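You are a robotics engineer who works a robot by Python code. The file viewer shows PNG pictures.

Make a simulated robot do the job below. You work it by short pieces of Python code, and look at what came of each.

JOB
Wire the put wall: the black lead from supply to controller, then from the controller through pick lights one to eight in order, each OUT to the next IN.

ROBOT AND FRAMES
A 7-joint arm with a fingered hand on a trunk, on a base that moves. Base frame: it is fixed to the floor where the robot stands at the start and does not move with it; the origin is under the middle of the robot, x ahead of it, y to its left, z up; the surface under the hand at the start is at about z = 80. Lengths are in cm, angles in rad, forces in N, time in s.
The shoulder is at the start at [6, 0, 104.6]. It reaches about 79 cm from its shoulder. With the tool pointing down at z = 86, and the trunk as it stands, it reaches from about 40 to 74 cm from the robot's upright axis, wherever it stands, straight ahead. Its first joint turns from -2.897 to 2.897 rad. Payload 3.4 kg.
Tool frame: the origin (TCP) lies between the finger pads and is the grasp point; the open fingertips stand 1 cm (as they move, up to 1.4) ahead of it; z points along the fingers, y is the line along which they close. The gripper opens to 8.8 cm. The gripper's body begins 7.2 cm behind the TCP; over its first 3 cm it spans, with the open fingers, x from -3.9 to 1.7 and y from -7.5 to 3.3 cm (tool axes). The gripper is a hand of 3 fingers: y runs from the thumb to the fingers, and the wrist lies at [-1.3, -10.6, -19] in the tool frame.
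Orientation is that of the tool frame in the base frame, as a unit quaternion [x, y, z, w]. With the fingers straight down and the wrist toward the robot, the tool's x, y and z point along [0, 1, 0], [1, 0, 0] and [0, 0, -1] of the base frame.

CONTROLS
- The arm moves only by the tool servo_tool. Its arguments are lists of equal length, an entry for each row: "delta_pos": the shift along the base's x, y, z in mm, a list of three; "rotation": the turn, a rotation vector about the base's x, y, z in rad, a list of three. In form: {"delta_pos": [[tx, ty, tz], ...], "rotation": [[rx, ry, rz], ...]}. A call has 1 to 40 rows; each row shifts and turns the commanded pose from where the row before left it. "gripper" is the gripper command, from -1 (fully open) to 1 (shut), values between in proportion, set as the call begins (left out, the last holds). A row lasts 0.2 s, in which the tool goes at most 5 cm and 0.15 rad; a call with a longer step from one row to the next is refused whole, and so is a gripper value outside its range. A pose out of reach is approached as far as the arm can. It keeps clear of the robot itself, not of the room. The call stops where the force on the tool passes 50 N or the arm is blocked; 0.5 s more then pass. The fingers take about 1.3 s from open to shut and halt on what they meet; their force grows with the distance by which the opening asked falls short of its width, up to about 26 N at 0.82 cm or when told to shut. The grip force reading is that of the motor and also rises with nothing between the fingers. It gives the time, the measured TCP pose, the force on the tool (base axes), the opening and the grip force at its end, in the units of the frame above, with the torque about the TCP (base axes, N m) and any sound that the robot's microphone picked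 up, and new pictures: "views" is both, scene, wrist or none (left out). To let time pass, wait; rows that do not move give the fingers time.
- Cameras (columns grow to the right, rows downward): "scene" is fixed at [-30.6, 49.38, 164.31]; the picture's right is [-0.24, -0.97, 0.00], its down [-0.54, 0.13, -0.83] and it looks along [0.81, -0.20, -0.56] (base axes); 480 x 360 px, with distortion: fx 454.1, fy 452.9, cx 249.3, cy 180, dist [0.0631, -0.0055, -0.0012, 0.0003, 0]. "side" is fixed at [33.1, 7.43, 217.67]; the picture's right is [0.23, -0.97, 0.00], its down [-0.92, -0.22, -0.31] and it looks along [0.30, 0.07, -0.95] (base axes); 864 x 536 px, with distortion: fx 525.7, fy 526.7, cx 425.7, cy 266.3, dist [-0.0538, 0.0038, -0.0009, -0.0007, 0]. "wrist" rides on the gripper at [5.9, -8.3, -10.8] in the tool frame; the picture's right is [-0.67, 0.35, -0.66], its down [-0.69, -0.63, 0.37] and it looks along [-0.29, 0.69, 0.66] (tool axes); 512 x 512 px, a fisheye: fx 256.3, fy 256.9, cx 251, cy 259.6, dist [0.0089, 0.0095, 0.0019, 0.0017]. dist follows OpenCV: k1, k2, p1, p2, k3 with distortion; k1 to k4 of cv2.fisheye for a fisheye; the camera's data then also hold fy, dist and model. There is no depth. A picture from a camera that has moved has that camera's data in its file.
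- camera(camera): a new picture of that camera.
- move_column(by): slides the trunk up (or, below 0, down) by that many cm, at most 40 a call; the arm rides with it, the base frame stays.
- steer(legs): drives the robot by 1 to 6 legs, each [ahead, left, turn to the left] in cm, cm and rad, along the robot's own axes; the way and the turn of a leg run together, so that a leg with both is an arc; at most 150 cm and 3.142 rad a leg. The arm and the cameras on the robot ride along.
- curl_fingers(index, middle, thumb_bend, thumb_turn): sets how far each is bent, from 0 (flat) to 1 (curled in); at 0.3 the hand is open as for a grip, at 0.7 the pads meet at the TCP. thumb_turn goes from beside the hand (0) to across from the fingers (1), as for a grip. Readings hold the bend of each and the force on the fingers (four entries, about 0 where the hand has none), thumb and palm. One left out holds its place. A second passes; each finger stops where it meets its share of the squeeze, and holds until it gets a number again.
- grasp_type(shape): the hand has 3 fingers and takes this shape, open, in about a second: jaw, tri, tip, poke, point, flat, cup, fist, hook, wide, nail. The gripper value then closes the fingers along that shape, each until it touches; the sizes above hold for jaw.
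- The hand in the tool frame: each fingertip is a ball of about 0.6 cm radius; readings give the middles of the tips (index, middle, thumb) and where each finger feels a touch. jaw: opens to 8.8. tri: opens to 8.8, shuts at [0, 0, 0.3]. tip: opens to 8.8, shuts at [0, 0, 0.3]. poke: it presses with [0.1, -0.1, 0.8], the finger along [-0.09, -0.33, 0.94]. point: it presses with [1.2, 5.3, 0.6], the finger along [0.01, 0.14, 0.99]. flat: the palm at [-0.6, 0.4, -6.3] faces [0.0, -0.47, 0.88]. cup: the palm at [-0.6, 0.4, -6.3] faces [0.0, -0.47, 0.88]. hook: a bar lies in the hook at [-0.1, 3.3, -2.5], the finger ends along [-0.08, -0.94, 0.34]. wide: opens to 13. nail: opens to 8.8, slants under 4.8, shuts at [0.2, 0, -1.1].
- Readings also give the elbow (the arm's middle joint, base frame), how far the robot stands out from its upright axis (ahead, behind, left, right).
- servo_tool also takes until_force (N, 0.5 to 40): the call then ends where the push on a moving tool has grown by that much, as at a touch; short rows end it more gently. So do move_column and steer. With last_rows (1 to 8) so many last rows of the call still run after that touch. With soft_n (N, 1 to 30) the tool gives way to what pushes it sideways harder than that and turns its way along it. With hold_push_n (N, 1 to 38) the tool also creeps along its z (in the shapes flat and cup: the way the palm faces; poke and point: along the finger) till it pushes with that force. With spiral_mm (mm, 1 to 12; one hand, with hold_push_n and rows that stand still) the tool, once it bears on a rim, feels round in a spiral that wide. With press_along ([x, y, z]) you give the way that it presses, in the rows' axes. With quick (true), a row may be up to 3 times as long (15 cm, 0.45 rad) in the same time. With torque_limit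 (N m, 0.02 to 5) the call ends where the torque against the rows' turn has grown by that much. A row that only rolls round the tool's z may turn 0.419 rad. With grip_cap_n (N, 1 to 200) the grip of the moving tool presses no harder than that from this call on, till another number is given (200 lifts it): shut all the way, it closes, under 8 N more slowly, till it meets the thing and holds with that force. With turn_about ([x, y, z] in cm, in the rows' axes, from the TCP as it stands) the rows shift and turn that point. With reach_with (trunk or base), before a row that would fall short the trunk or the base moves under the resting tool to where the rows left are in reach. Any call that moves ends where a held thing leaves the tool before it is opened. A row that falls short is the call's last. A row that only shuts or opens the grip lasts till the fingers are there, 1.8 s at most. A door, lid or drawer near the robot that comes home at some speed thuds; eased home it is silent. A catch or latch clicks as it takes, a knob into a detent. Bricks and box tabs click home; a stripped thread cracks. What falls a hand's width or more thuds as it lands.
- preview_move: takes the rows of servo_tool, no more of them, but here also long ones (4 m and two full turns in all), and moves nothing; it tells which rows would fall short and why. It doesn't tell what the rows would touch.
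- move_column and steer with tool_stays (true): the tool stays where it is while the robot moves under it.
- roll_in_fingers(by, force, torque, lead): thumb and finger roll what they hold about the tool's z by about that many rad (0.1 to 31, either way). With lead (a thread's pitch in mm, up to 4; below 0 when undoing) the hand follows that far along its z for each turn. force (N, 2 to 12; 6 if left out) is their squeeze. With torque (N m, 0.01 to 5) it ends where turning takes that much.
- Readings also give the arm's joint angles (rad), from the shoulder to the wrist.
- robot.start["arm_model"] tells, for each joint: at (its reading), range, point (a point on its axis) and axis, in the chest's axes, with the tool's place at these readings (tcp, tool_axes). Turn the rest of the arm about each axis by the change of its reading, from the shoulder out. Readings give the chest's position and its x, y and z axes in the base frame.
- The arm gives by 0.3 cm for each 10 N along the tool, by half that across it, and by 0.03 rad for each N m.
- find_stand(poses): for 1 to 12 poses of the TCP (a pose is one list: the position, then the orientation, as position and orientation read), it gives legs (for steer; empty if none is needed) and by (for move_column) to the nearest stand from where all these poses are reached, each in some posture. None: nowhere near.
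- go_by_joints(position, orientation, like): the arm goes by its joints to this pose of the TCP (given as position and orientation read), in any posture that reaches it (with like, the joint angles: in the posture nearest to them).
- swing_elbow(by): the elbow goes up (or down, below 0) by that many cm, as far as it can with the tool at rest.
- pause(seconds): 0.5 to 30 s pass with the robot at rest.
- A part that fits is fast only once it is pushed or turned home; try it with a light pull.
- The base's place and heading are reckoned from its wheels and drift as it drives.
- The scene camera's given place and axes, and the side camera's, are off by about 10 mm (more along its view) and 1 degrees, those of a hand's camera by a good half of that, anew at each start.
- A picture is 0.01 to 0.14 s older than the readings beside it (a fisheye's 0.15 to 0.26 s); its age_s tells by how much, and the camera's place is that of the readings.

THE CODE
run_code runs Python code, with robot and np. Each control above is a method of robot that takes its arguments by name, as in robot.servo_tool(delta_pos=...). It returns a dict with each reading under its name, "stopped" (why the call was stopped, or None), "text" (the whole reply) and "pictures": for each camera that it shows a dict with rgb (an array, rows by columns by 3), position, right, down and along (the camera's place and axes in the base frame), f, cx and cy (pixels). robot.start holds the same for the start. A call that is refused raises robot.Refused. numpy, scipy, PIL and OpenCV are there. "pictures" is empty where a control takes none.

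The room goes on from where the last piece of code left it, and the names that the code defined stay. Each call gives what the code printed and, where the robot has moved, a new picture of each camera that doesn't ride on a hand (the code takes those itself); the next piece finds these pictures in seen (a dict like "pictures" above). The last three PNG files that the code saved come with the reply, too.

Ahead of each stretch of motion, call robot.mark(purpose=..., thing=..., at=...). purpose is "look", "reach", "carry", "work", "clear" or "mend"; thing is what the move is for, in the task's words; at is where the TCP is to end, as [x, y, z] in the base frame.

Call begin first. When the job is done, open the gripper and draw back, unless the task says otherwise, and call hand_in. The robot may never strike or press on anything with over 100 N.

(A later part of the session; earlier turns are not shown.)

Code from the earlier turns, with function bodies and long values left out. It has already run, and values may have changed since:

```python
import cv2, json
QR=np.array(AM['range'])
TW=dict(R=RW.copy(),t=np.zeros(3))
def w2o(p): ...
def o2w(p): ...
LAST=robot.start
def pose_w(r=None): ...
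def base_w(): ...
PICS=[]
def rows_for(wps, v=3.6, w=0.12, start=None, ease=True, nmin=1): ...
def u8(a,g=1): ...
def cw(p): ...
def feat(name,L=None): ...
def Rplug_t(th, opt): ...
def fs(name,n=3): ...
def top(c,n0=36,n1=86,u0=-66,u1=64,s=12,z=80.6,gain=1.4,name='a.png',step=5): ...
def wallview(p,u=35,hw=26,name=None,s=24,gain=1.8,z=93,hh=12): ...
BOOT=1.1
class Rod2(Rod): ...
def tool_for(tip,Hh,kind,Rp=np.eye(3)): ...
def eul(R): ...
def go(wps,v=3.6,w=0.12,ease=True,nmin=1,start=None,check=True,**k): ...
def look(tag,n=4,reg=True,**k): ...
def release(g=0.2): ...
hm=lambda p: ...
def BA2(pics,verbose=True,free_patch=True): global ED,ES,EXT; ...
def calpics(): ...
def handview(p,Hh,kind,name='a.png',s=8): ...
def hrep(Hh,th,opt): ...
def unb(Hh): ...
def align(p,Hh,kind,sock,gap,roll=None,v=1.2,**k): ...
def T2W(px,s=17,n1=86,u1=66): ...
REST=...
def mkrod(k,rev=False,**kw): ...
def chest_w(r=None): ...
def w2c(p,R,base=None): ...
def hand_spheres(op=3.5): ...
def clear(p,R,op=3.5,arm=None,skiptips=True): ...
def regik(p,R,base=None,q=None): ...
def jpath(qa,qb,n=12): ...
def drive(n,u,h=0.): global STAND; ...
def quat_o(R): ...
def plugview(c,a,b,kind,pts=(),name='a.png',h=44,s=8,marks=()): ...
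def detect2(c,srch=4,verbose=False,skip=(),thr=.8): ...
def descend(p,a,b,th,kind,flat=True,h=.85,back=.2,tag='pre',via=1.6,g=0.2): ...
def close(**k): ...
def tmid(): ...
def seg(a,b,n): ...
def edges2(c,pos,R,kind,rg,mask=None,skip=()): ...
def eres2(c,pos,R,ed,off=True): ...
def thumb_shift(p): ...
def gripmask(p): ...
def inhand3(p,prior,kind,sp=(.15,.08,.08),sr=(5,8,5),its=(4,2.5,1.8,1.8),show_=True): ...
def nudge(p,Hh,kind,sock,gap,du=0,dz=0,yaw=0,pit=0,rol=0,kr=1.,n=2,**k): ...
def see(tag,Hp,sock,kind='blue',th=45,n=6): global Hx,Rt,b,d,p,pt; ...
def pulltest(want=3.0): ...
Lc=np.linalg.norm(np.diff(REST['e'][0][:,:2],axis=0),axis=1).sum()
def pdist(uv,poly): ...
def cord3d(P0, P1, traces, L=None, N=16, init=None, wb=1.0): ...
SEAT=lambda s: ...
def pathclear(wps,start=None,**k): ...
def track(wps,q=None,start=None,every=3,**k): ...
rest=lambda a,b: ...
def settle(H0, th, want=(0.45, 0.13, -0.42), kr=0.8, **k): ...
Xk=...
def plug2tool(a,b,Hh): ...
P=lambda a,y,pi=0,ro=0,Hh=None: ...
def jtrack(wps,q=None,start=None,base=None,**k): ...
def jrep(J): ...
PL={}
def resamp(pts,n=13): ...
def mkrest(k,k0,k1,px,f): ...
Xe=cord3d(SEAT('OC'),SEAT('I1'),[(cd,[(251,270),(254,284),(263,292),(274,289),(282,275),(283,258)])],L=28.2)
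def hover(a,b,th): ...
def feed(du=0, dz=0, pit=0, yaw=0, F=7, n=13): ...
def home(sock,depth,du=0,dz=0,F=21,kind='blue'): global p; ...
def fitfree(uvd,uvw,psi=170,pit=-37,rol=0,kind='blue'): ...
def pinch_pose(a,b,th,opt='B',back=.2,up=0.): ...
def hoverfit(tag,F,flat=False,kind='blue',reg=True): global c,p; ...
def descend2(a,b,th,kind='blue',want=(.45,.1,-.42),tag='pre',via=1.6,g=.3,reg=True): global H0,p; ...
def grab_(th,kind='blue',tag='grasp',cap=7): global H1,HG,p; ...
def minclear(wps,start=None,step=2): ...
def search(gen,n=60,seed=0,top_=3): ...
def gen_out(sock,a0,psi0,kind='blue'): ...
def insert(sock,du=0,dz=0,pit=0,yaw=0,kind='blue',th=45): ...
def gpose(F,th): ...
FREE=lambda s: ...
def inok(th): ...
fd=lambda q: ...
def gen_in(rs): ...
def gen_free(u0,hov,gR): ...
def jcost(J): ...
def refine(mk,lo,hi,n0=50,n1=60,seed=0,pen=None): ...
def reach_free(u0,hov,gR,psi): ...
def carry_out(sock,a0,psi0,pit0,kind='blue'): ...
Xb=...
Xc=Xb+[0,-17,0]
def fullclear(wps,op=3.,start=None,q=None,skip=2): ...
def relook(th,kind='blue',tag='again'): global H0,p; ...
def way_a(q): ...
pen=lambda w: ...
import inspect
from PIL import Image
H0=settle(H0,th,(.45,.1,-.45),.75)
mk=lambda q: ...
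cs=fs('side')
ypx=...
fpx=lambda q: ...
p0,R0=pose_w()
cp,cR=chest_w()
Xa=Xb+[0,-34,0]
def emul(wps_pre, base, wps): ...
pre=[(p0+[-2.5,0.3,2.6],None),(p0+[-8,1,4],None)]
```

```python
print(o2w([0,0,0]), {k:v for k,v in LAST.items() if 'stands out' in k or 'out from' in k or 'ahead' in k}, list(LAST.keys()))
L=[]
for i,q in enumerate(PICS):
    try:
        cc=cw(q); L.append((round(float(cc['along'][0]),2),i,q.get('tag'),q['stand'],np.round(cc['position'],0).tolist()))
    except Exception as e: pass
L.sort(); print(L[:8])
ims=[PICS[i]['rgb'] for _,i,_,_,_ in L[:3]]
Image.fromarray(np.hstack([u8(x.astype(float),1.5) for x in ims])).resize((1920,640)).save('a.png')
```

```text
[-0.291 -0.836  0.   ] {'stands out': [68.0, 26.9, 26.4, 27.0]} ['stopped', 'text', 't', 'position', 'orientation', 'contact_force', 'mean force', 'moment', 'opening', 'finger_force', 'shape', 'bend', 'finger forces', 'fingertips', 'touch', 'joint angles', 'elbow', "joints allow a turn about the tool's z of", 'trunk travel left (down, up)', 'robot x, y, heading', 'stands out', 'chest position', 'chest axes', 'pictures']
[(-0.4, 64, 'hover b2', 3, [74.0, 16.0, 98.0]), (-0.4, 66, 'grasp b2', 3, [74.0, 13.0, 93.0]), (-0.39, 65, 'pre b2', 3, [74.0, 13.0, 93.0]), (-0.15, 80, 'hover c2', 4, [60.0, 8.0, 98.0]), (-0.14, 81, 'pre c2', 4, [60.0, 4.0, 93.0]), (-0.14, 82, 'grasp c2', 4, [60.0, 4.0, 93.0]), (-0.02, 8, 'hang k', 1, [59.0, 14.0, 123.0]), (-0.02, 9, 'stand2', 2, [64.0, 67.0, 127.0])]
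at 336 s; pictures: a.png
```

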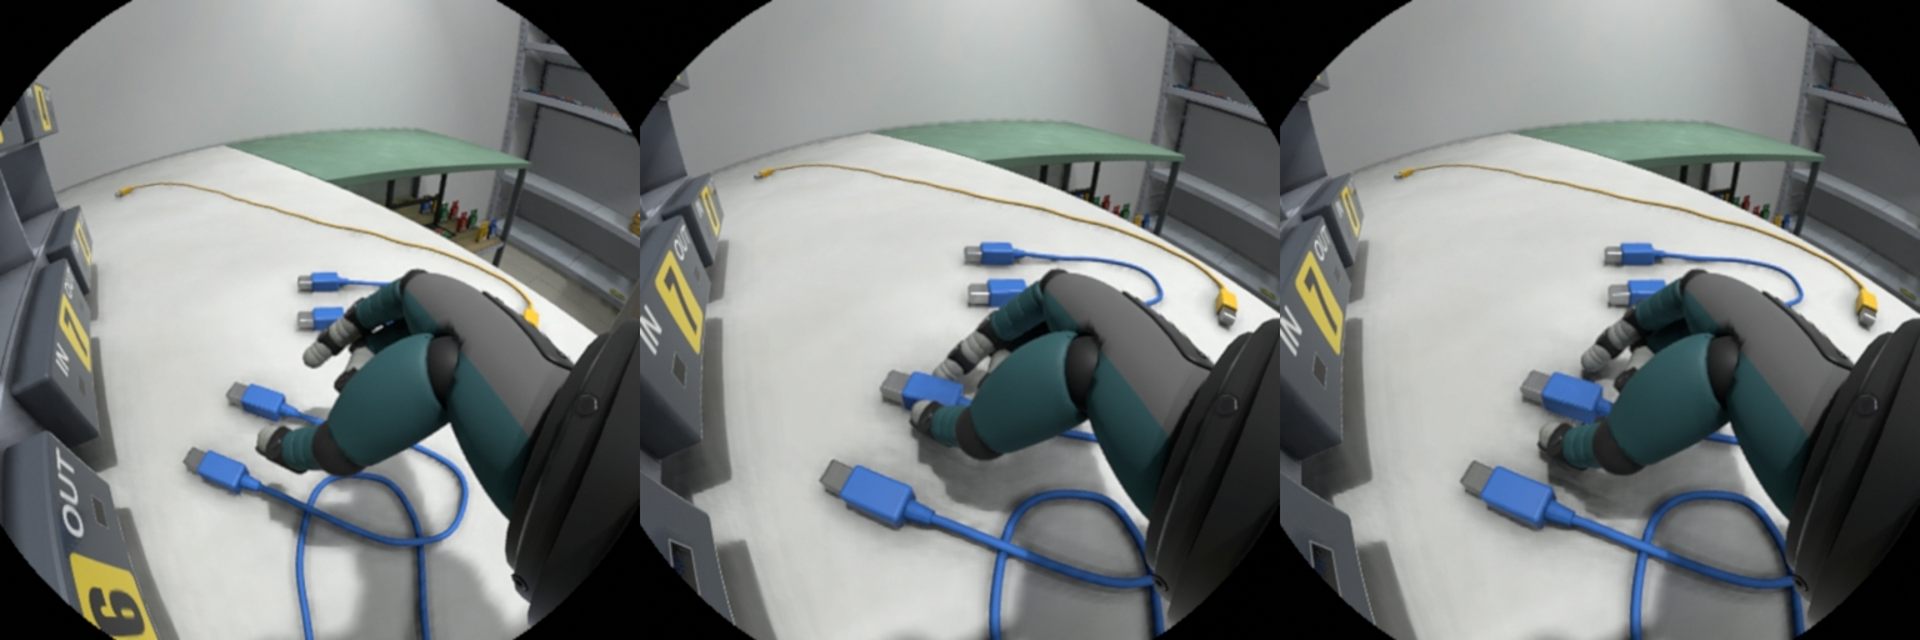

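```python
ims=[PICS[i]['rgb'] for i in (8,9)]
Image.fromarray(np.hstack([u8(x.astype(float),1.5) for x in ims])).resize((1600,800)).save('a.png')
# clearance at I5 for several leans
for th in (55,60,65,70):
    Rn=Rplug_t(th,'B'); Hn=(Rn@np.array([.45,.1,-.4]),Rn)
    for gap in (1.2,-1.2):
        tp,tR=tool_for(feat('I5')-[gap,0,0],Hn,'yellow'); print(th,gap,clear(tp,tR,1.5),(tp+tR@[-1.3,-10.6,-19]).round(1))
for th in (58,62):
  gp,gR=gpose(PL['y1'],th); hov=gp+gR@[1.2,-2.8,-4.6]+[0,0,1.]
  for base in [(-4,0,104.4),(-6,5.5,104.4),(-8,5.5,104.4),(-10,5.5,104.4),(-10,12,104.4),(-12,12,104.4),(-14,14,104.4)]:
    J,t=emul(pre,base,[(hov,gR),(gp,None)]); wr=gp+gR@[-1.3,-10.6,-19]-np.array(base)-[6,0,0]
    print(th,base,'wrist',np.linalg.norm(wr).round(1),t[:40]); jrep(J)
```

```text
55 1.2 {'hard': (3.2, 0, '5'), 'e': (-0.0, 22)} [60.3 45.8 95.5]
55 -1.2 {'hard': (0.8, 0, '5'), 'e': (0.1, 22)} [62.7 45.8 95.5]
60 1.2 {'hard': (3.1, 0, '5'), 'e': (0.4, 22)} [59.5 45.8 94. ]
60 -1.2 {'hard': (0.7, 0, '5'), 'e': (0.5, 22)} [61.9 45.8 94. ]
65 1.2 {'hard': (3.1, 0, '5'), 'e': (0.9, 22)} [58.8 45.8 92.5]
65 -1.2 {'hard': (0.7, 0, '5'), 'e': (1.0, 22)} [61.2 45.8 92.5]
70 1.2 {'hard': (3.1, 0, '5'), 'e': (1.5, 22)} [58.3 45.8 90.9]
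70 -1.2 {'hard': (0.7, 0, '5'), 'e': (1.5, 22)} [60.7 45.8 90.9]
58 (-4, 0, 104.4) wrist 31.2 every row is in reach
n 16 len 3.48 vmax 0.23 lim 0.11 err 0.01 q [ 0.3   1.03  0.73  2.25  0.58 -1.44  0.66] elbow z min 11.0
58 (-6, 5.5, 104.4) wrist 31.0 every row is in reach
n 15 len 3.29 vmax 0.18 lim 0.09 err 0.01 q [ 0.55  1.05  0.75  2.26  0.4  -1.35  0.57] elbow z min 11.0
58 (-8, 5.5, 104.4) wrist 32.7 every row is in reach
n 15 len 3.11 vmax 0.17 lim 0.16 err 0.01 q [ 0.56  1.08  0.78  2.19  0.4  -1.31  0.52] elbow z min 10.0
58 (-10, 5.5, 104.4) wrist 34.4 every row is in reach
n 14 len 2.96 vmax 0.19 lim 0.23 err 0.01 q [ 0.56  1.11  0.79  2.11  0.41 -1.26  0.48] elbow z min 9.0
58 (-10, 12, 104.4) wrist 33.6 every row is in reach
n 13 len 2.99 vmax 0.23 lim 0.18 err 0.01 q [ 0.8   1.12  0.81  2.15  0.24 -1.16  0.43] elbow z min 9.0
58 (-12, 12, 104.4) wrist 35.4 every row is in reach
n 13 len 2.86 vmax 0.22 lim 0.26 err 0.01 q [ 0.79  1.15  0.82  2.07  0.26 -1.12  0.39] elbow z min 9.0
58 (-14, 14, 104.4) wrist 37.2 every row is in reach
n 13 len 2.76 vmax 0.23 lim 0.33 err 0.01 q [ 0.83  1.19  0.84  1.98  0.23 -1.04  0.34] elbow z min 8.0
62 (-4, 0, 104.4) wrist 31.2 every row is in reach
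n 16 len 3.64 vmax 0.24 lim 0.09 err 0.01 q [ 0.28  1.06  0.69  2.25  0.51 -1.49  0.73] elbow z min 10.0
62 (-6, 5.5, 104.4) wrist 31.0 every row is in reach
n 15 len 3.45 vmax 0.19 lim 0.07 err 0.01 q [ 0.53  1.08  0.72  2.26  0.32 -1.4   0.65] elbow z min 10.0
62 (-8, 5.5, 104.4) wrist 32.7 every row is in reach
n 15 len 3.27 vmax 0.18 lim 0.14 err 0.01 q [ 0.55  1.11  0.74  2.18  0.32 -1.35  0.6 ] elbow z min 9.0
62 (-10, 5.5, 104.4) wrist 34.4 every row is in reach
n 15 len 3.12 vmax 0.17 lim 0.21 err 0.01 q [ 0.55  1.14  0.76  2.11  0.32 -1.31  0.56] elbow z min 9.0
62 (-10, 12, 104.4) wrist 33.6 every row is in reach
n 13 len 3.15 vmax 0.24 lim 0.16 err 0.01 q [ 0.8   1.15  0.78  2.14  0.15 -1.2   0.51] elbow z min 8.0
62 (-12, 12, 104.4) wrist 35.4 every row is in reach
n 13 len 3.02 vmax 0.24 lim 0.24 err 0.01 q [ 0.78  1.18  0.79  2.07  0.16 -1.16  0.48] elbow z min 8.0
62 (-14, 14, 104.4) wrist 37.2 every row is in reach
n 13 len 2.92 vmax 0.25 lim 0.31 err 0.01 q [ 0.83  1.21  0.82  1.98  0.14 -1.07  0.43] elbow z min 7.0
at 336 s; pictures: scene, side, a.png
```

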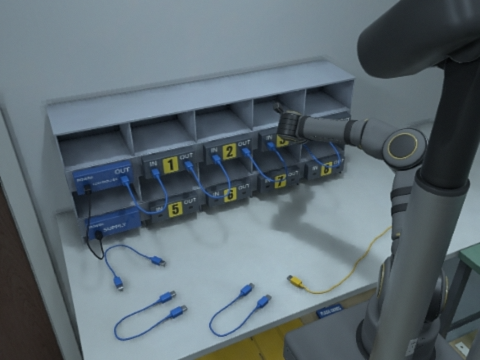

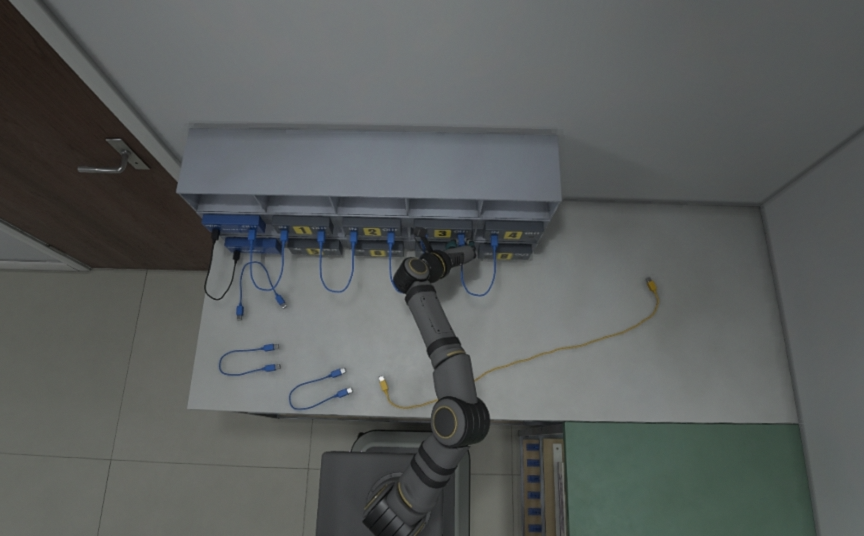

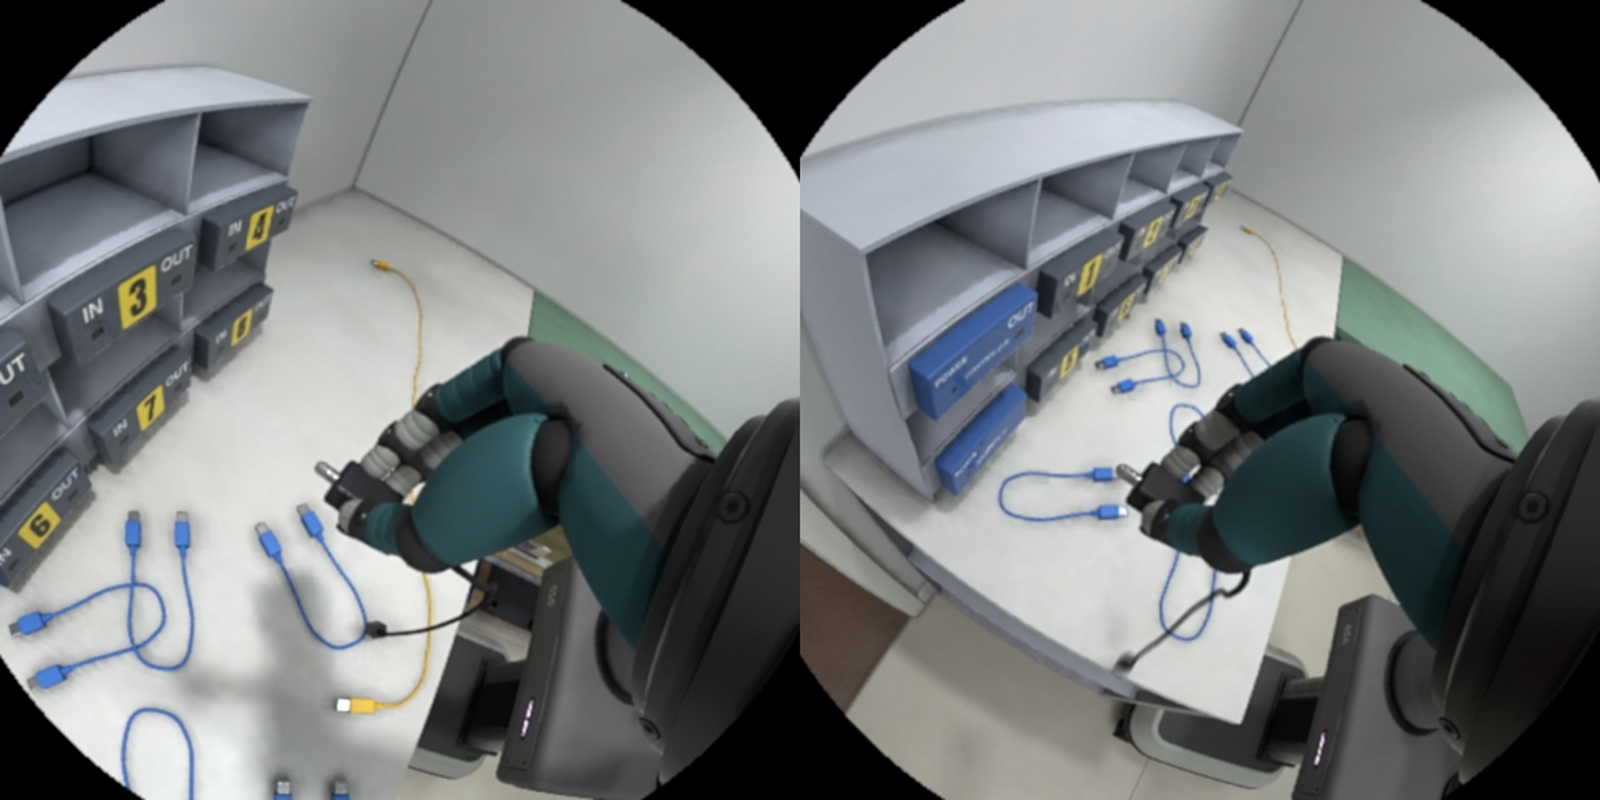

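```python
import time
def plotrods(Ls,name='a.png'):
    im=top(cs,30,86,-70,75,s=11,name=None); cols=[(255,0,0),(0,160,0),(0,0,255),(255,0,255),(0,170,170),(0,0,0)]
    for i,nd in enumerate(Ls):
        q=np.c_[(75-nd[:,1])*11,(86-nd[:,0])*11].astype(np.int32); cv2.polylines(im,[q],False,cols[i%6],2)
    Image.fromarray(im).save(name)
t0=time.time()
def simy(way,mu=.6,ds=1.5,verbose=True):
    rd=mkrod('y',N=26,mu=mu); out=[]; way=[(rd.c0,rd.psi0)]+way
    for w0,w1 in zip(way[:-1],way[1:]):
        rd.path([w0,w1],ds=ds,verbose=verbose); out.append(rd.nd.copy())
    return rd,out
way=[([46,14,86],35),([40,35,98],55),([35,54,106],60),([56,62,106],60),([58,42,90],25),([64,35.5,83.5],0),([79.4,35.3,85.3],0)]
rd,out=simy(way); plotrods(out[1:]); print(time.time()-t0)
```

```text
held [46. 14. 86.] 35 free [ 74.8 -61.5  80.7] ypr [10.  0. -0.] N 1.08
  held [40. 35. 98.] 55 free [ 67.  -43.8  80.7] ypr [-40.   0.  -0.] N 1.1
  held [ 35.  54. 106.] 60 free [ 59.5 -23.2  80.7] ypr [-41.   0.  -0.] N 1.09
  held [ 56.  62. 106.] 60 free [ 58.8 -19.5  80.7] ypr [-58.   0.  -0.] N 1.09
  held [58. 42. 90.] 25 free [ 59.1 -19.3  80.7] ypr [-33.   0.   0.] N 1.06
  held [64.  35.5 83.5] 0 free [ 59.1 -19.3  80.7] ypr [-29.   0.  -0.] N 1.07
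  held [79.4 35.3 85.3] 0 free [ 59.  -19.3  80.7] ypr [-26.   0.  -0.] N 1.07
12.38045072555542
at 336 s; pictures: a.png
```

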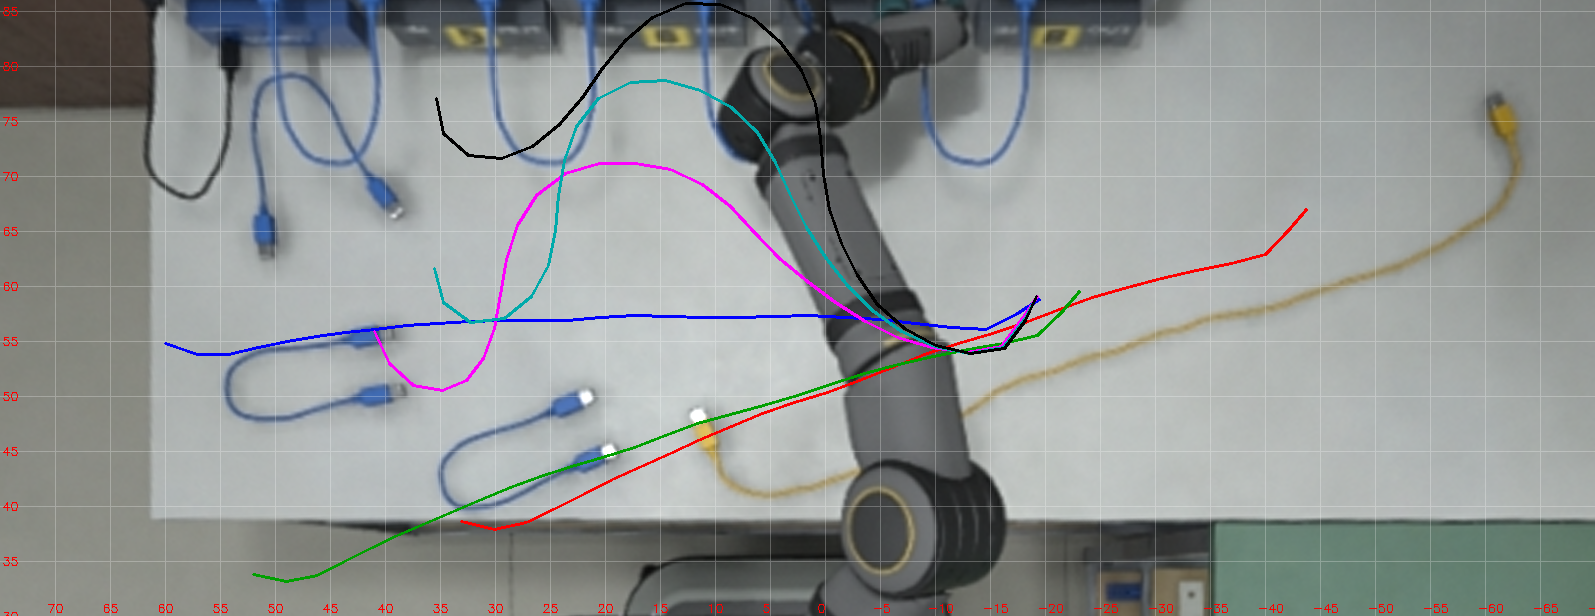

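```python
p0,R0=pose_w()
w=[(p0+[-2.5,0.3,2.6],None),(p0+[-4.5,.8,4.2],None)]
robot.mark(purpose='clear',thing='plug in light three OUT',at=[float(v) for v in w2o(w[-1][0])])
release(0.2)
go(w,v=2.6,gripper=0.1)
th=61
gp,gR=gpose(PL['y1'],th)
robot.mark(purpose='reach',thing='near plug of the yellow lead',at=[float(v) for v in w2o(gp)])
drive(-9,8,0.)
p=look('stand5'); print(base_w(),pose_w()[0])
wallview(p,u=0,hw=30,name='a.png')
```

```text
t 337.6 stop None W [ 79.27  -7.85 100.64] F [ 0.8  0.6 -0.7] open 3.6 0.3 q [ 0.73  0.93  1.12  1.39  1.32 -1.22 -0.52] chest 104.39
    {'mean force': [0.61, -0.14, 0.25], "joints allow a turn about the tool's z of": [1.047, -3.491]}
t 339.1 stop None W [ 74.57  -7.08 104.85] F [-0.2  0.4  0. ] open 3.91 0.0 q [ 0.9   0.74  1.24  1.6   1.43 -1.24 -0.5 ] chest 104.39
    {"joints allow a turn about the tool's z of": [4.538, -4.712]}
   err [-0.22 -0.03  0.01] [ 0.06 -0.01  0.15]
leg [-21.34   2.59  -0.01]
t 341.0 stop None W [ 53.79  -5.09 104.83] F [-1.1  0.6  0.4] open 3.91 0.1 q [ 0.9   0.74  1.24  1.6   1.43 -1.24 -0.5 ] chest 104.37
stand 5 [0.203 0.057 0.898] change [ 0.    -0.06   0.022] sd [0.003 0.106 0.219] cost 8.6
   stand5 [ 0.    -0.    -0.12   0.002  0.003 -0.   ] {'o3': 0.3, 'L4': 0.1, 'i4': 0.1, 'o4': 0.3, 'O4': 0.4, 'o6': 0.2, 'O6': 0.2, 'L7': 0.0, 'i7': 0.5, 'o7': 0.1, 'O7': 0.2, 'L8': 0.4, 'i8': 0.2, 'o8': 0.4, 'O8': 0.2}
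(np.float64(-8.333448886786549), np.float64(8.072806893366188), np.float64(-0.010522979126429938)) [ 53.841  -5.133 104.83 ]
at 341 s; pictures: scene, side, a.png
```

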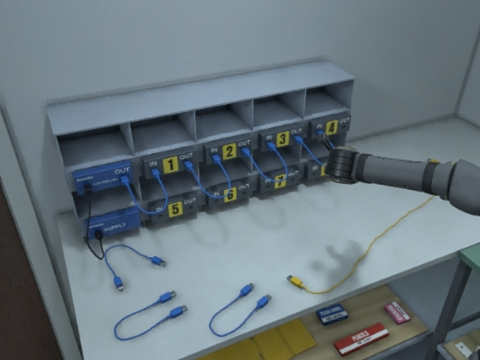

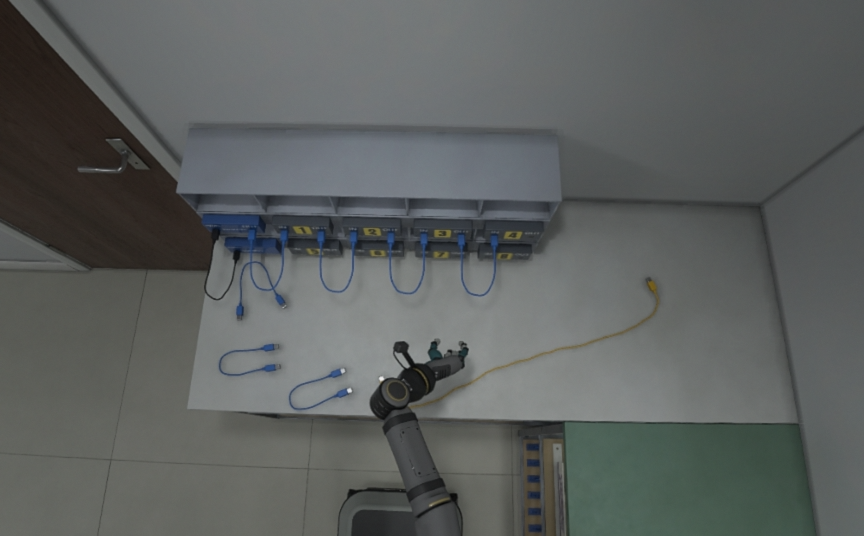

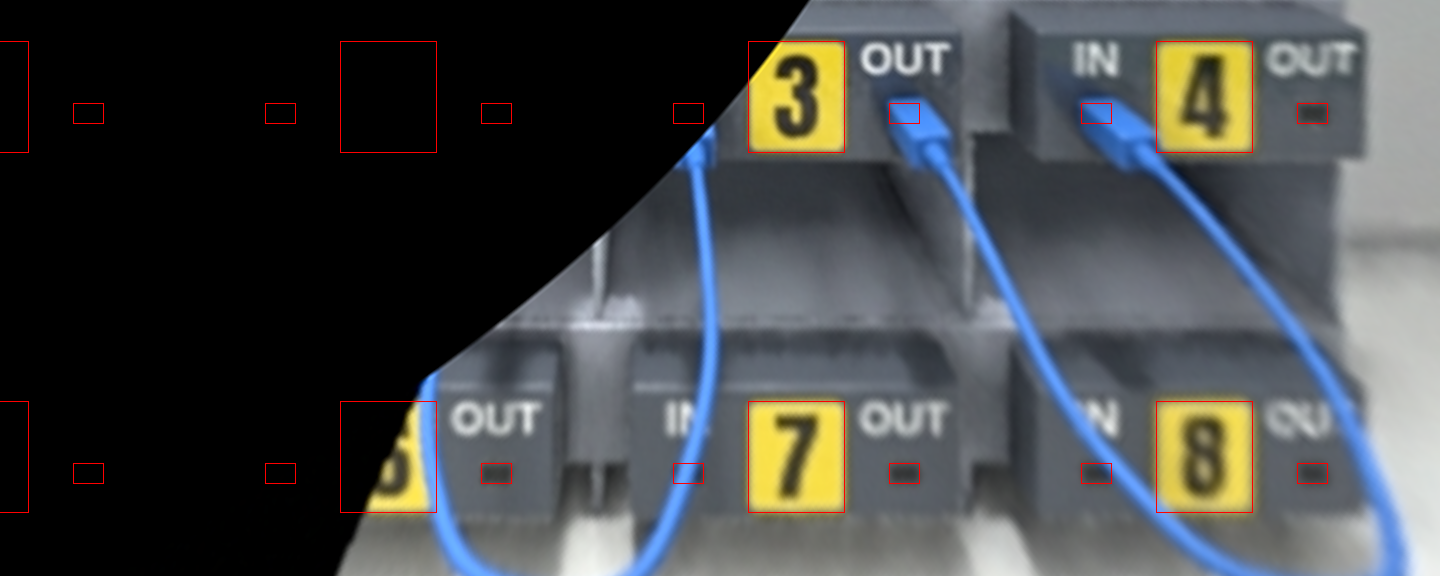

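```python
gp,gR=gpose(PL['y1'],th); hov=gp+gR@[1.6,-1.8,-3.6]+[0,0,.8]
p0,R0=pose_w()
w=[(hov,gR)]
J=jtrack(w+[(gp,None)]); jrep(J); print(hov,fullclear(w+[(gp,None)],3.5))
assert J['lim']>.12 and J['vmax']<.3
go(w,gripper=0.1)
a,b=hoverfit('y1 hover',PL['y1'],flat=True,kind='yellow')
```

```text
n 12 len 2.45 vmax 0.18 lim 0.18 err 0.01 q [ 0.64  1.11  0.75  2.19  0.27 -1.3   0.56] elbow z min 9.0
[43.135 11.27  85.043] {'hard': ((0.8, 6, 't'), 12)}
t 343.6 stop None W [43.04 11.41 85.04] F [ 0.2  0.7 -0.1] open 3.91 0.1 q [ 0.77  1.02  0.91  2.37  0.34 -1.35  0.49] chest 104.32
    {"joints allow a turn about the tool's z of": [4.014, -6.283]}
   err [-0.1   0.14 -0.  ] [-0.17 -0.13  0.1 ]
stand 5 [0.205 0.226 0.699] change [ 0.003  0.169 -0.2  ] sd [0.002 0.073 0.134] cost 20.7
   y1 hover [-0.08   0.037  0.032  0.001 -0.002 -0.002] {'L2': 0.2, 'i2': 0.2, 'o2': 0.2, 'L3': 0.4, 'i3': 0.2, 'o3': 0.1, 'L4': 0.2, 'i4': 0.3, 'o4': 0.2, 'O4': 0.2, 'o5': 0.1, 'O5': 0.1, 'L6': 0.0, 'i6': 0.1, 'o6': 0.1, 'I6': 0.2, 'O6': 0.2, 'L7': 0.0, 'i7': 0.2, 'o7': 0.2, 'I7': 0.2, 'O7': 0.2, 'L8': 0.1, 'i8': 0.1, 'o8': 0.1, 'I8': 0.2, 'O8': 0.1}
[46.35 10.88 80.67] [20.6 -0.1 -0. ] [-0.06 -0.   -0.01 -0.    0.08 -4.26] [0.04 0.04 0.05 0.49 0.49 0.9 ] 0.47 43
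at 344 s; pictures: scene, side, a.png
```

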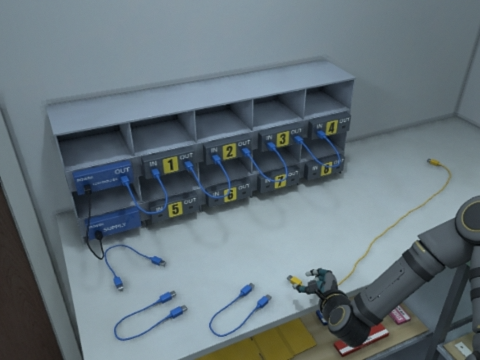

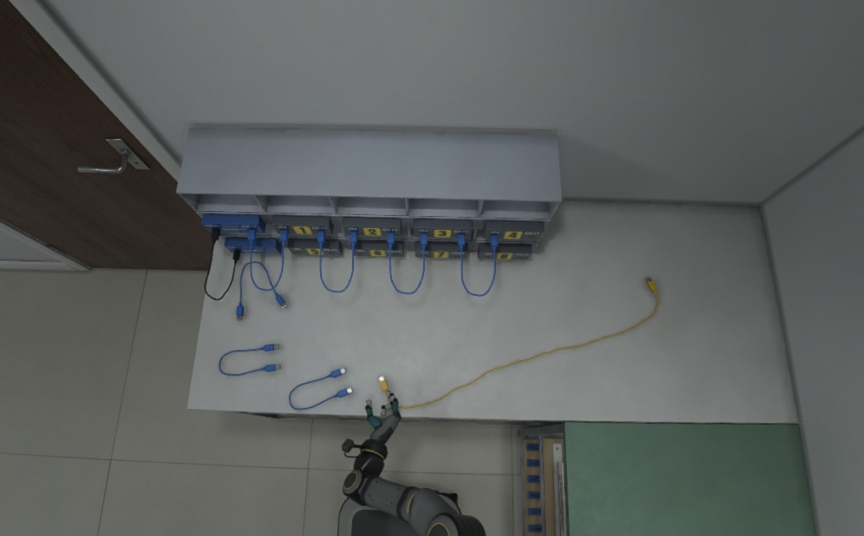

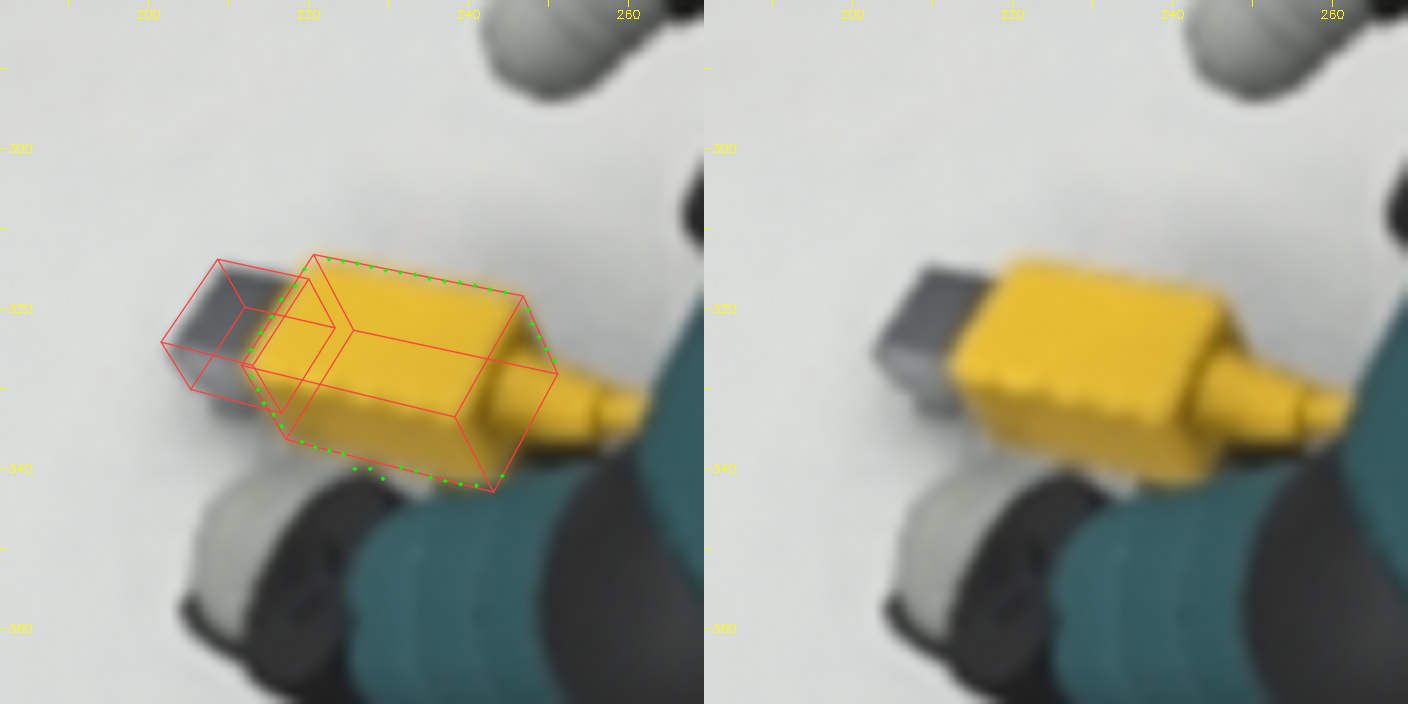

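```python
def inok(th):
    Rn=Rplug_t(th,'B'); cc=Rn.T@H0[0]; e=eul(Rn.T@H0[1]); zz=cc[2]+.3*np.cos(np.radians(th))-.212
    return .2<cc[0]<.72 and -.15<cc[1]<.35 and -.56<zz<-.33 and np.abs(e).max()<4.5 and max(LAST['finger forces'])<.5
descend2(a,b,th,'yellow',want=(.48,.1,-.38),g=.3,reg=True,tag='y1 pre')
print(inok(th))
if inok(th): grab_(th,'yellow',cap=7)
```

```text
clear {'hard': (0.7, 6, 't')}
t 345.2 stop None W [46.   10.48 80.96] F [0.2 0.9 0.2] open 2.85 0.1 q [ 0.67  1.18  0.83  2.17  0.32 -1.37  0.49] chest 104.32
    {"joints allow a turn about the tool's z of": [3.84, -6.109]}
   err [ 0.06 -0.15 -0.09] [0.07 0.26 0.04]
stand 5 [0.205 0.275 0.726] change [-0.     0.048  0.028] sd [0.002 0.06  0.113] cost 29.8
   y1 pre [-0.077  0.001  0.002  0.001 -0.002 -0.   ] {'o2': 0.3, 'L3': 0.4, 'i3': 0.2, 'o3': 0.1, 'i4': 0.2, 'o4': 0.2, 'L6': 0.0, 'i6': 0.2, 'o6': 0.1, 'I6': 0.3, 'O6': 0.2, 'L7': 0.0, 'i7': 0.3, 'o7': 0.2, 'I7': 0.4, 'O7': 0.3, 'L8': 0.1, 'i8': 0.1, 'o8': 0.2, 'I8': 0.1, 'O8': 0.1}
in hand: change [ 0.05  0.05 -0.02] [-1.4 -0.6  0.4] sd [0.05 0.05 0.06] [0.8 0.7 0.8] {'ft': 8, 'nt': 11, 'nb': 0, 'Ft': 9, 'Fn': 5, 'Rf': 4, 'Rt': 6, 'Nf': 5, 'Nn': 0, 'NF': 5} rms 0.33 thumb (array([-4.75, 10.  ]), 0.9039572477340698)
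  plug in hand: centre [ 0.55  0.24 -0.23] ypr [ 0.3  0.6 -1.6]
[[0.05, 2.07, 0.42], [-0.7, -0.22, -3.94], [-0.02, -2.16, 0.3]] [0.0, 0.1, 0.0, 0.0, 0.1, 0.0]
False
at 345 s; pictures: scene, side, a.png
```

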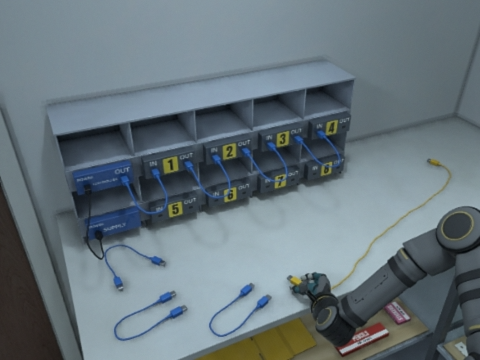

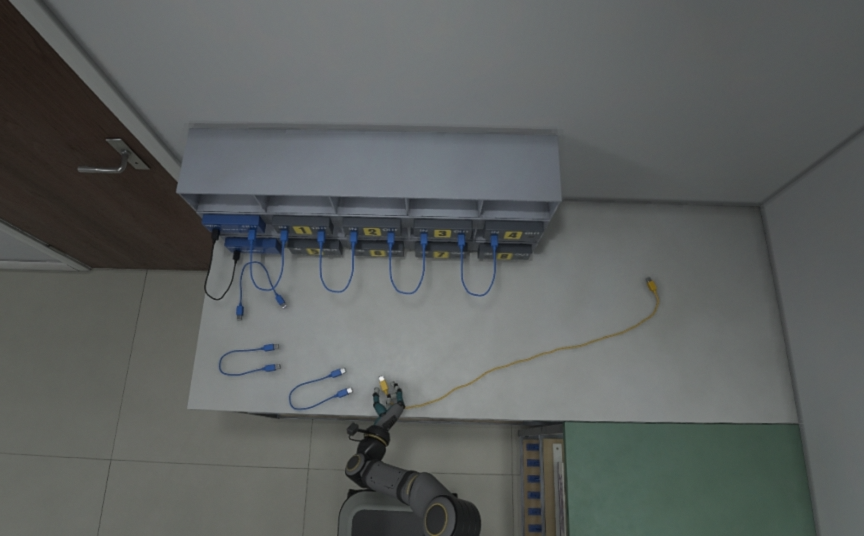

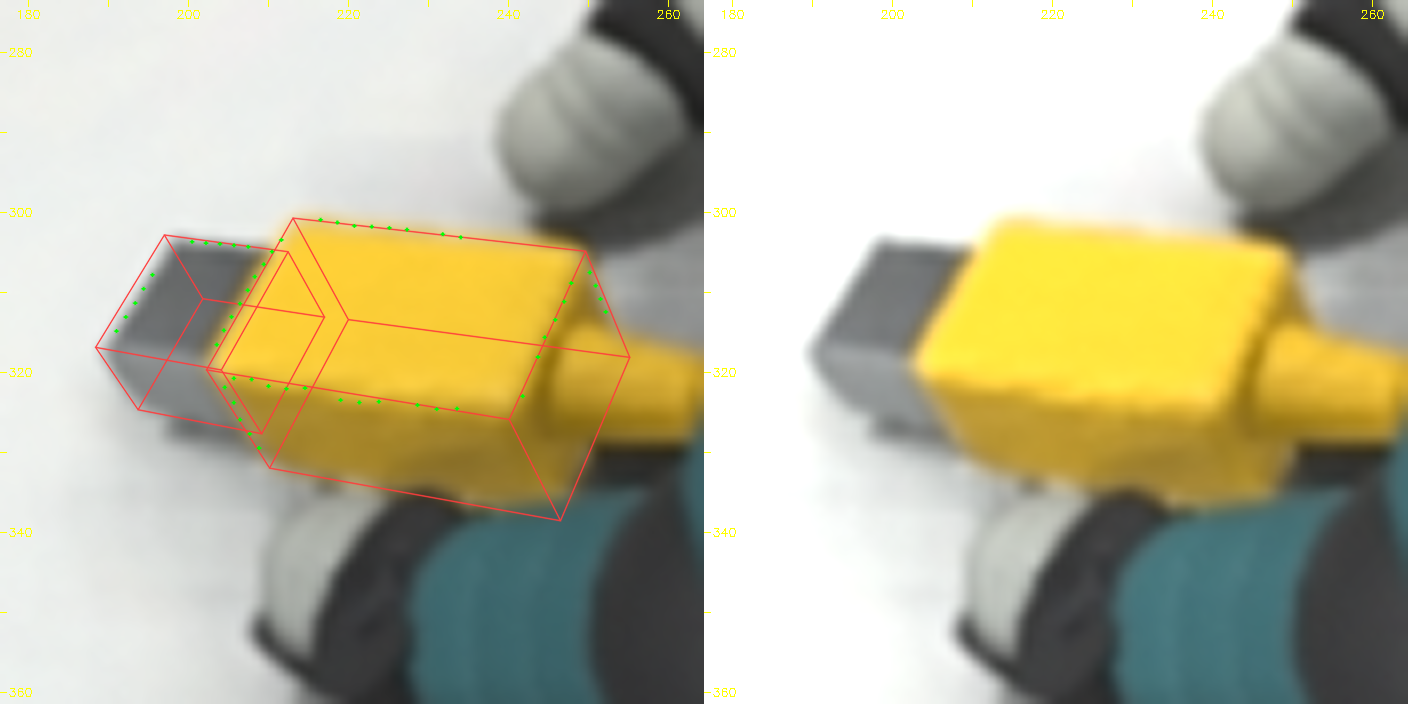

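```python
H0=settle(H0,th,(.52,.14,-.35),0.)
relook(th,'yellow')
print(inok(th))
if inok(th): grab_(th,'yellow',cap=7)
```

```text
settle [-0.01  0.11  0.12] [-0. -0.  0.]
t 345.9 stop None W [46.06 10.69 81.04] F [ 0.1 -0.   0. ] open 2.87 0.0 q [ 0.67  1.18  0.83  2.17  0.32 -1.37  0.48] chest 104.32
    {"joints allow a turn about the tool's z of": [3.84, -6.109]}
in hand: change [ 0.   -0.04  0.11] [ 0.7  0.4 -0.1] sd [0.04 0.04 0.05] [0.9 0.8 0.8] {'ft': 7, 'nt': 10, 'nb': 0, 'Ft': 9, 'Fn': 5, 'Rf': 4, 'Rt': 3, 'Nf': 5, 'Nn': 0, 'NF': 5} rms 0.29 thumb (array([-6., 10.]), 0.9426218867301941)
  plug in hand: centre [ 0.52  0.1  -0.24] ypr [ 0.2  0.3 -0.9]
[0.1, 0.0, 0.1, 0.0, 0.0, 0.0] None
False
at 346 s; pictures: scene, side, a.png
```

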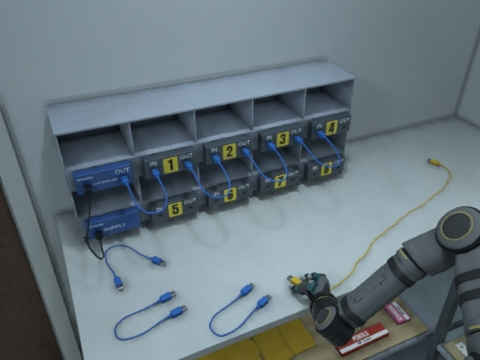

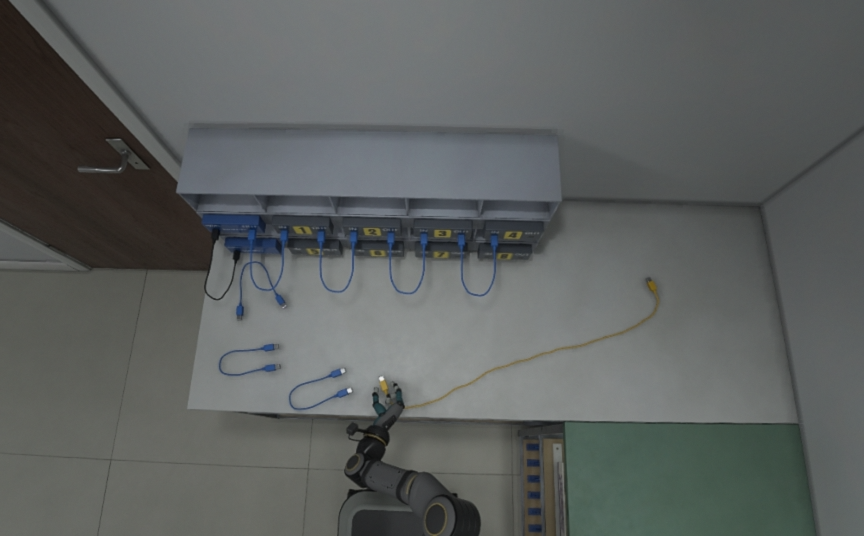

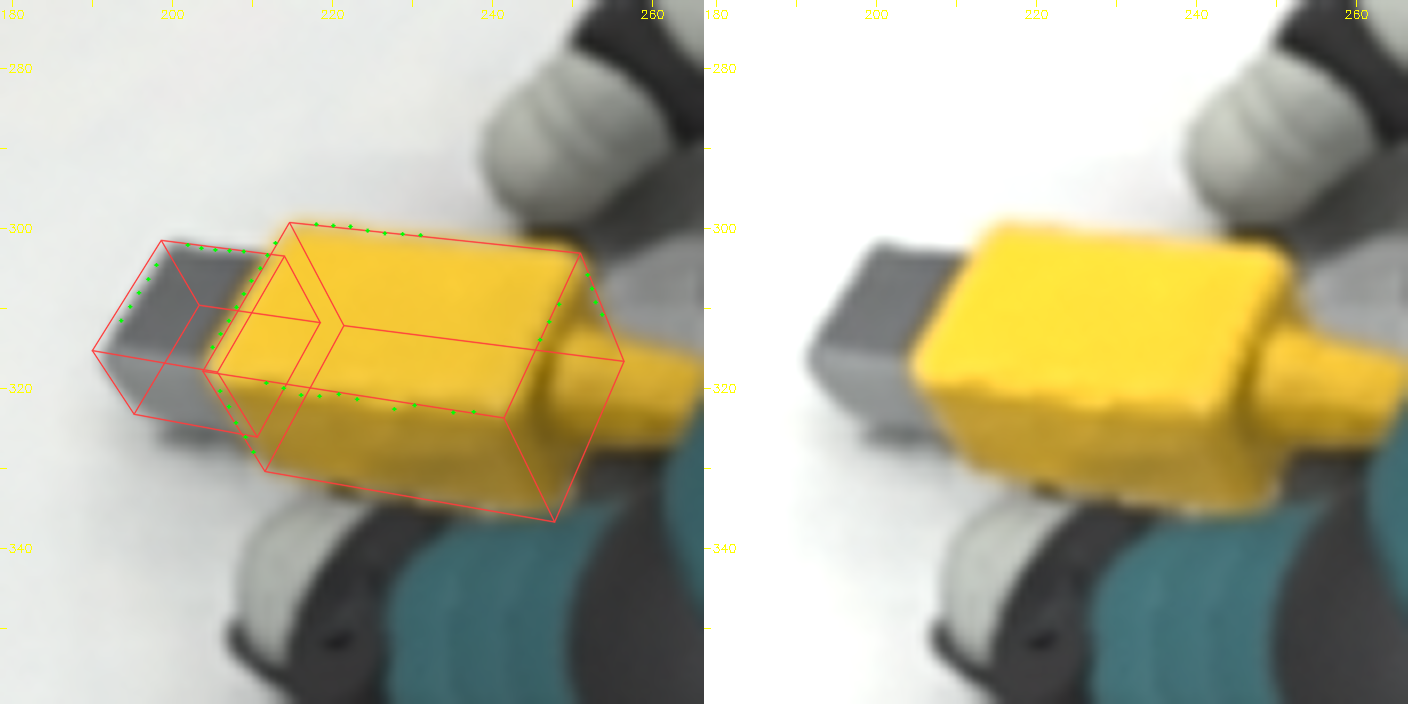

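```python
Rn=Rplug_t(th,'B'); H0=(Rn@np.array([.54,.13,-.3]),H0[1])
grab_(th,'yellow',cap=7)
```

```text
t 347.2 stop None W [46.04 10.73 81.08] F [0.4 0.  0.6] open 1.08 7.1 q [ 0.67  1.18  0.83  2.17  0.32 -1.37  0.48] chest 104.32
    {'mean force': [-0.17, 0.14, -0.05], 'touch': [[0.11, 0.69, 0.4], None, [0.05, -0.93, 0.22]], "joints allow a turn about the tool's z of": [3.84, -6.109]}
tips [[0.05, 0.94, 0.36], [-0.74, -0.36, -4.29], [0.02, -1.28, 0.21]] forces [6.5, 0.0, 0.1, 0.1, 6.4, 0.1]
in hand: change [-0.09  0.06  0.  ] [ 0.  -0.4  1.8] sd [0.04 0.04 0.05] [1.4 0.6 0.9] {'ft': 8, 'nt': 1, 'nb': 0, 'Ft': 9, 'Fn': 4, 'Rf': 4, 'Rt': 6, 'Nf': 5, 'Nn': 1, 'NF': 6} rms 0.27 thumb (array([-1.75,  1.5 ]), 0.9948155879974365)
  plug in hand: centre [ 0.45  0.17 -0.3 ] ypr [ 1.9  0.6 -0.9]
at 347 s; pictures: scene, side, b.png
```

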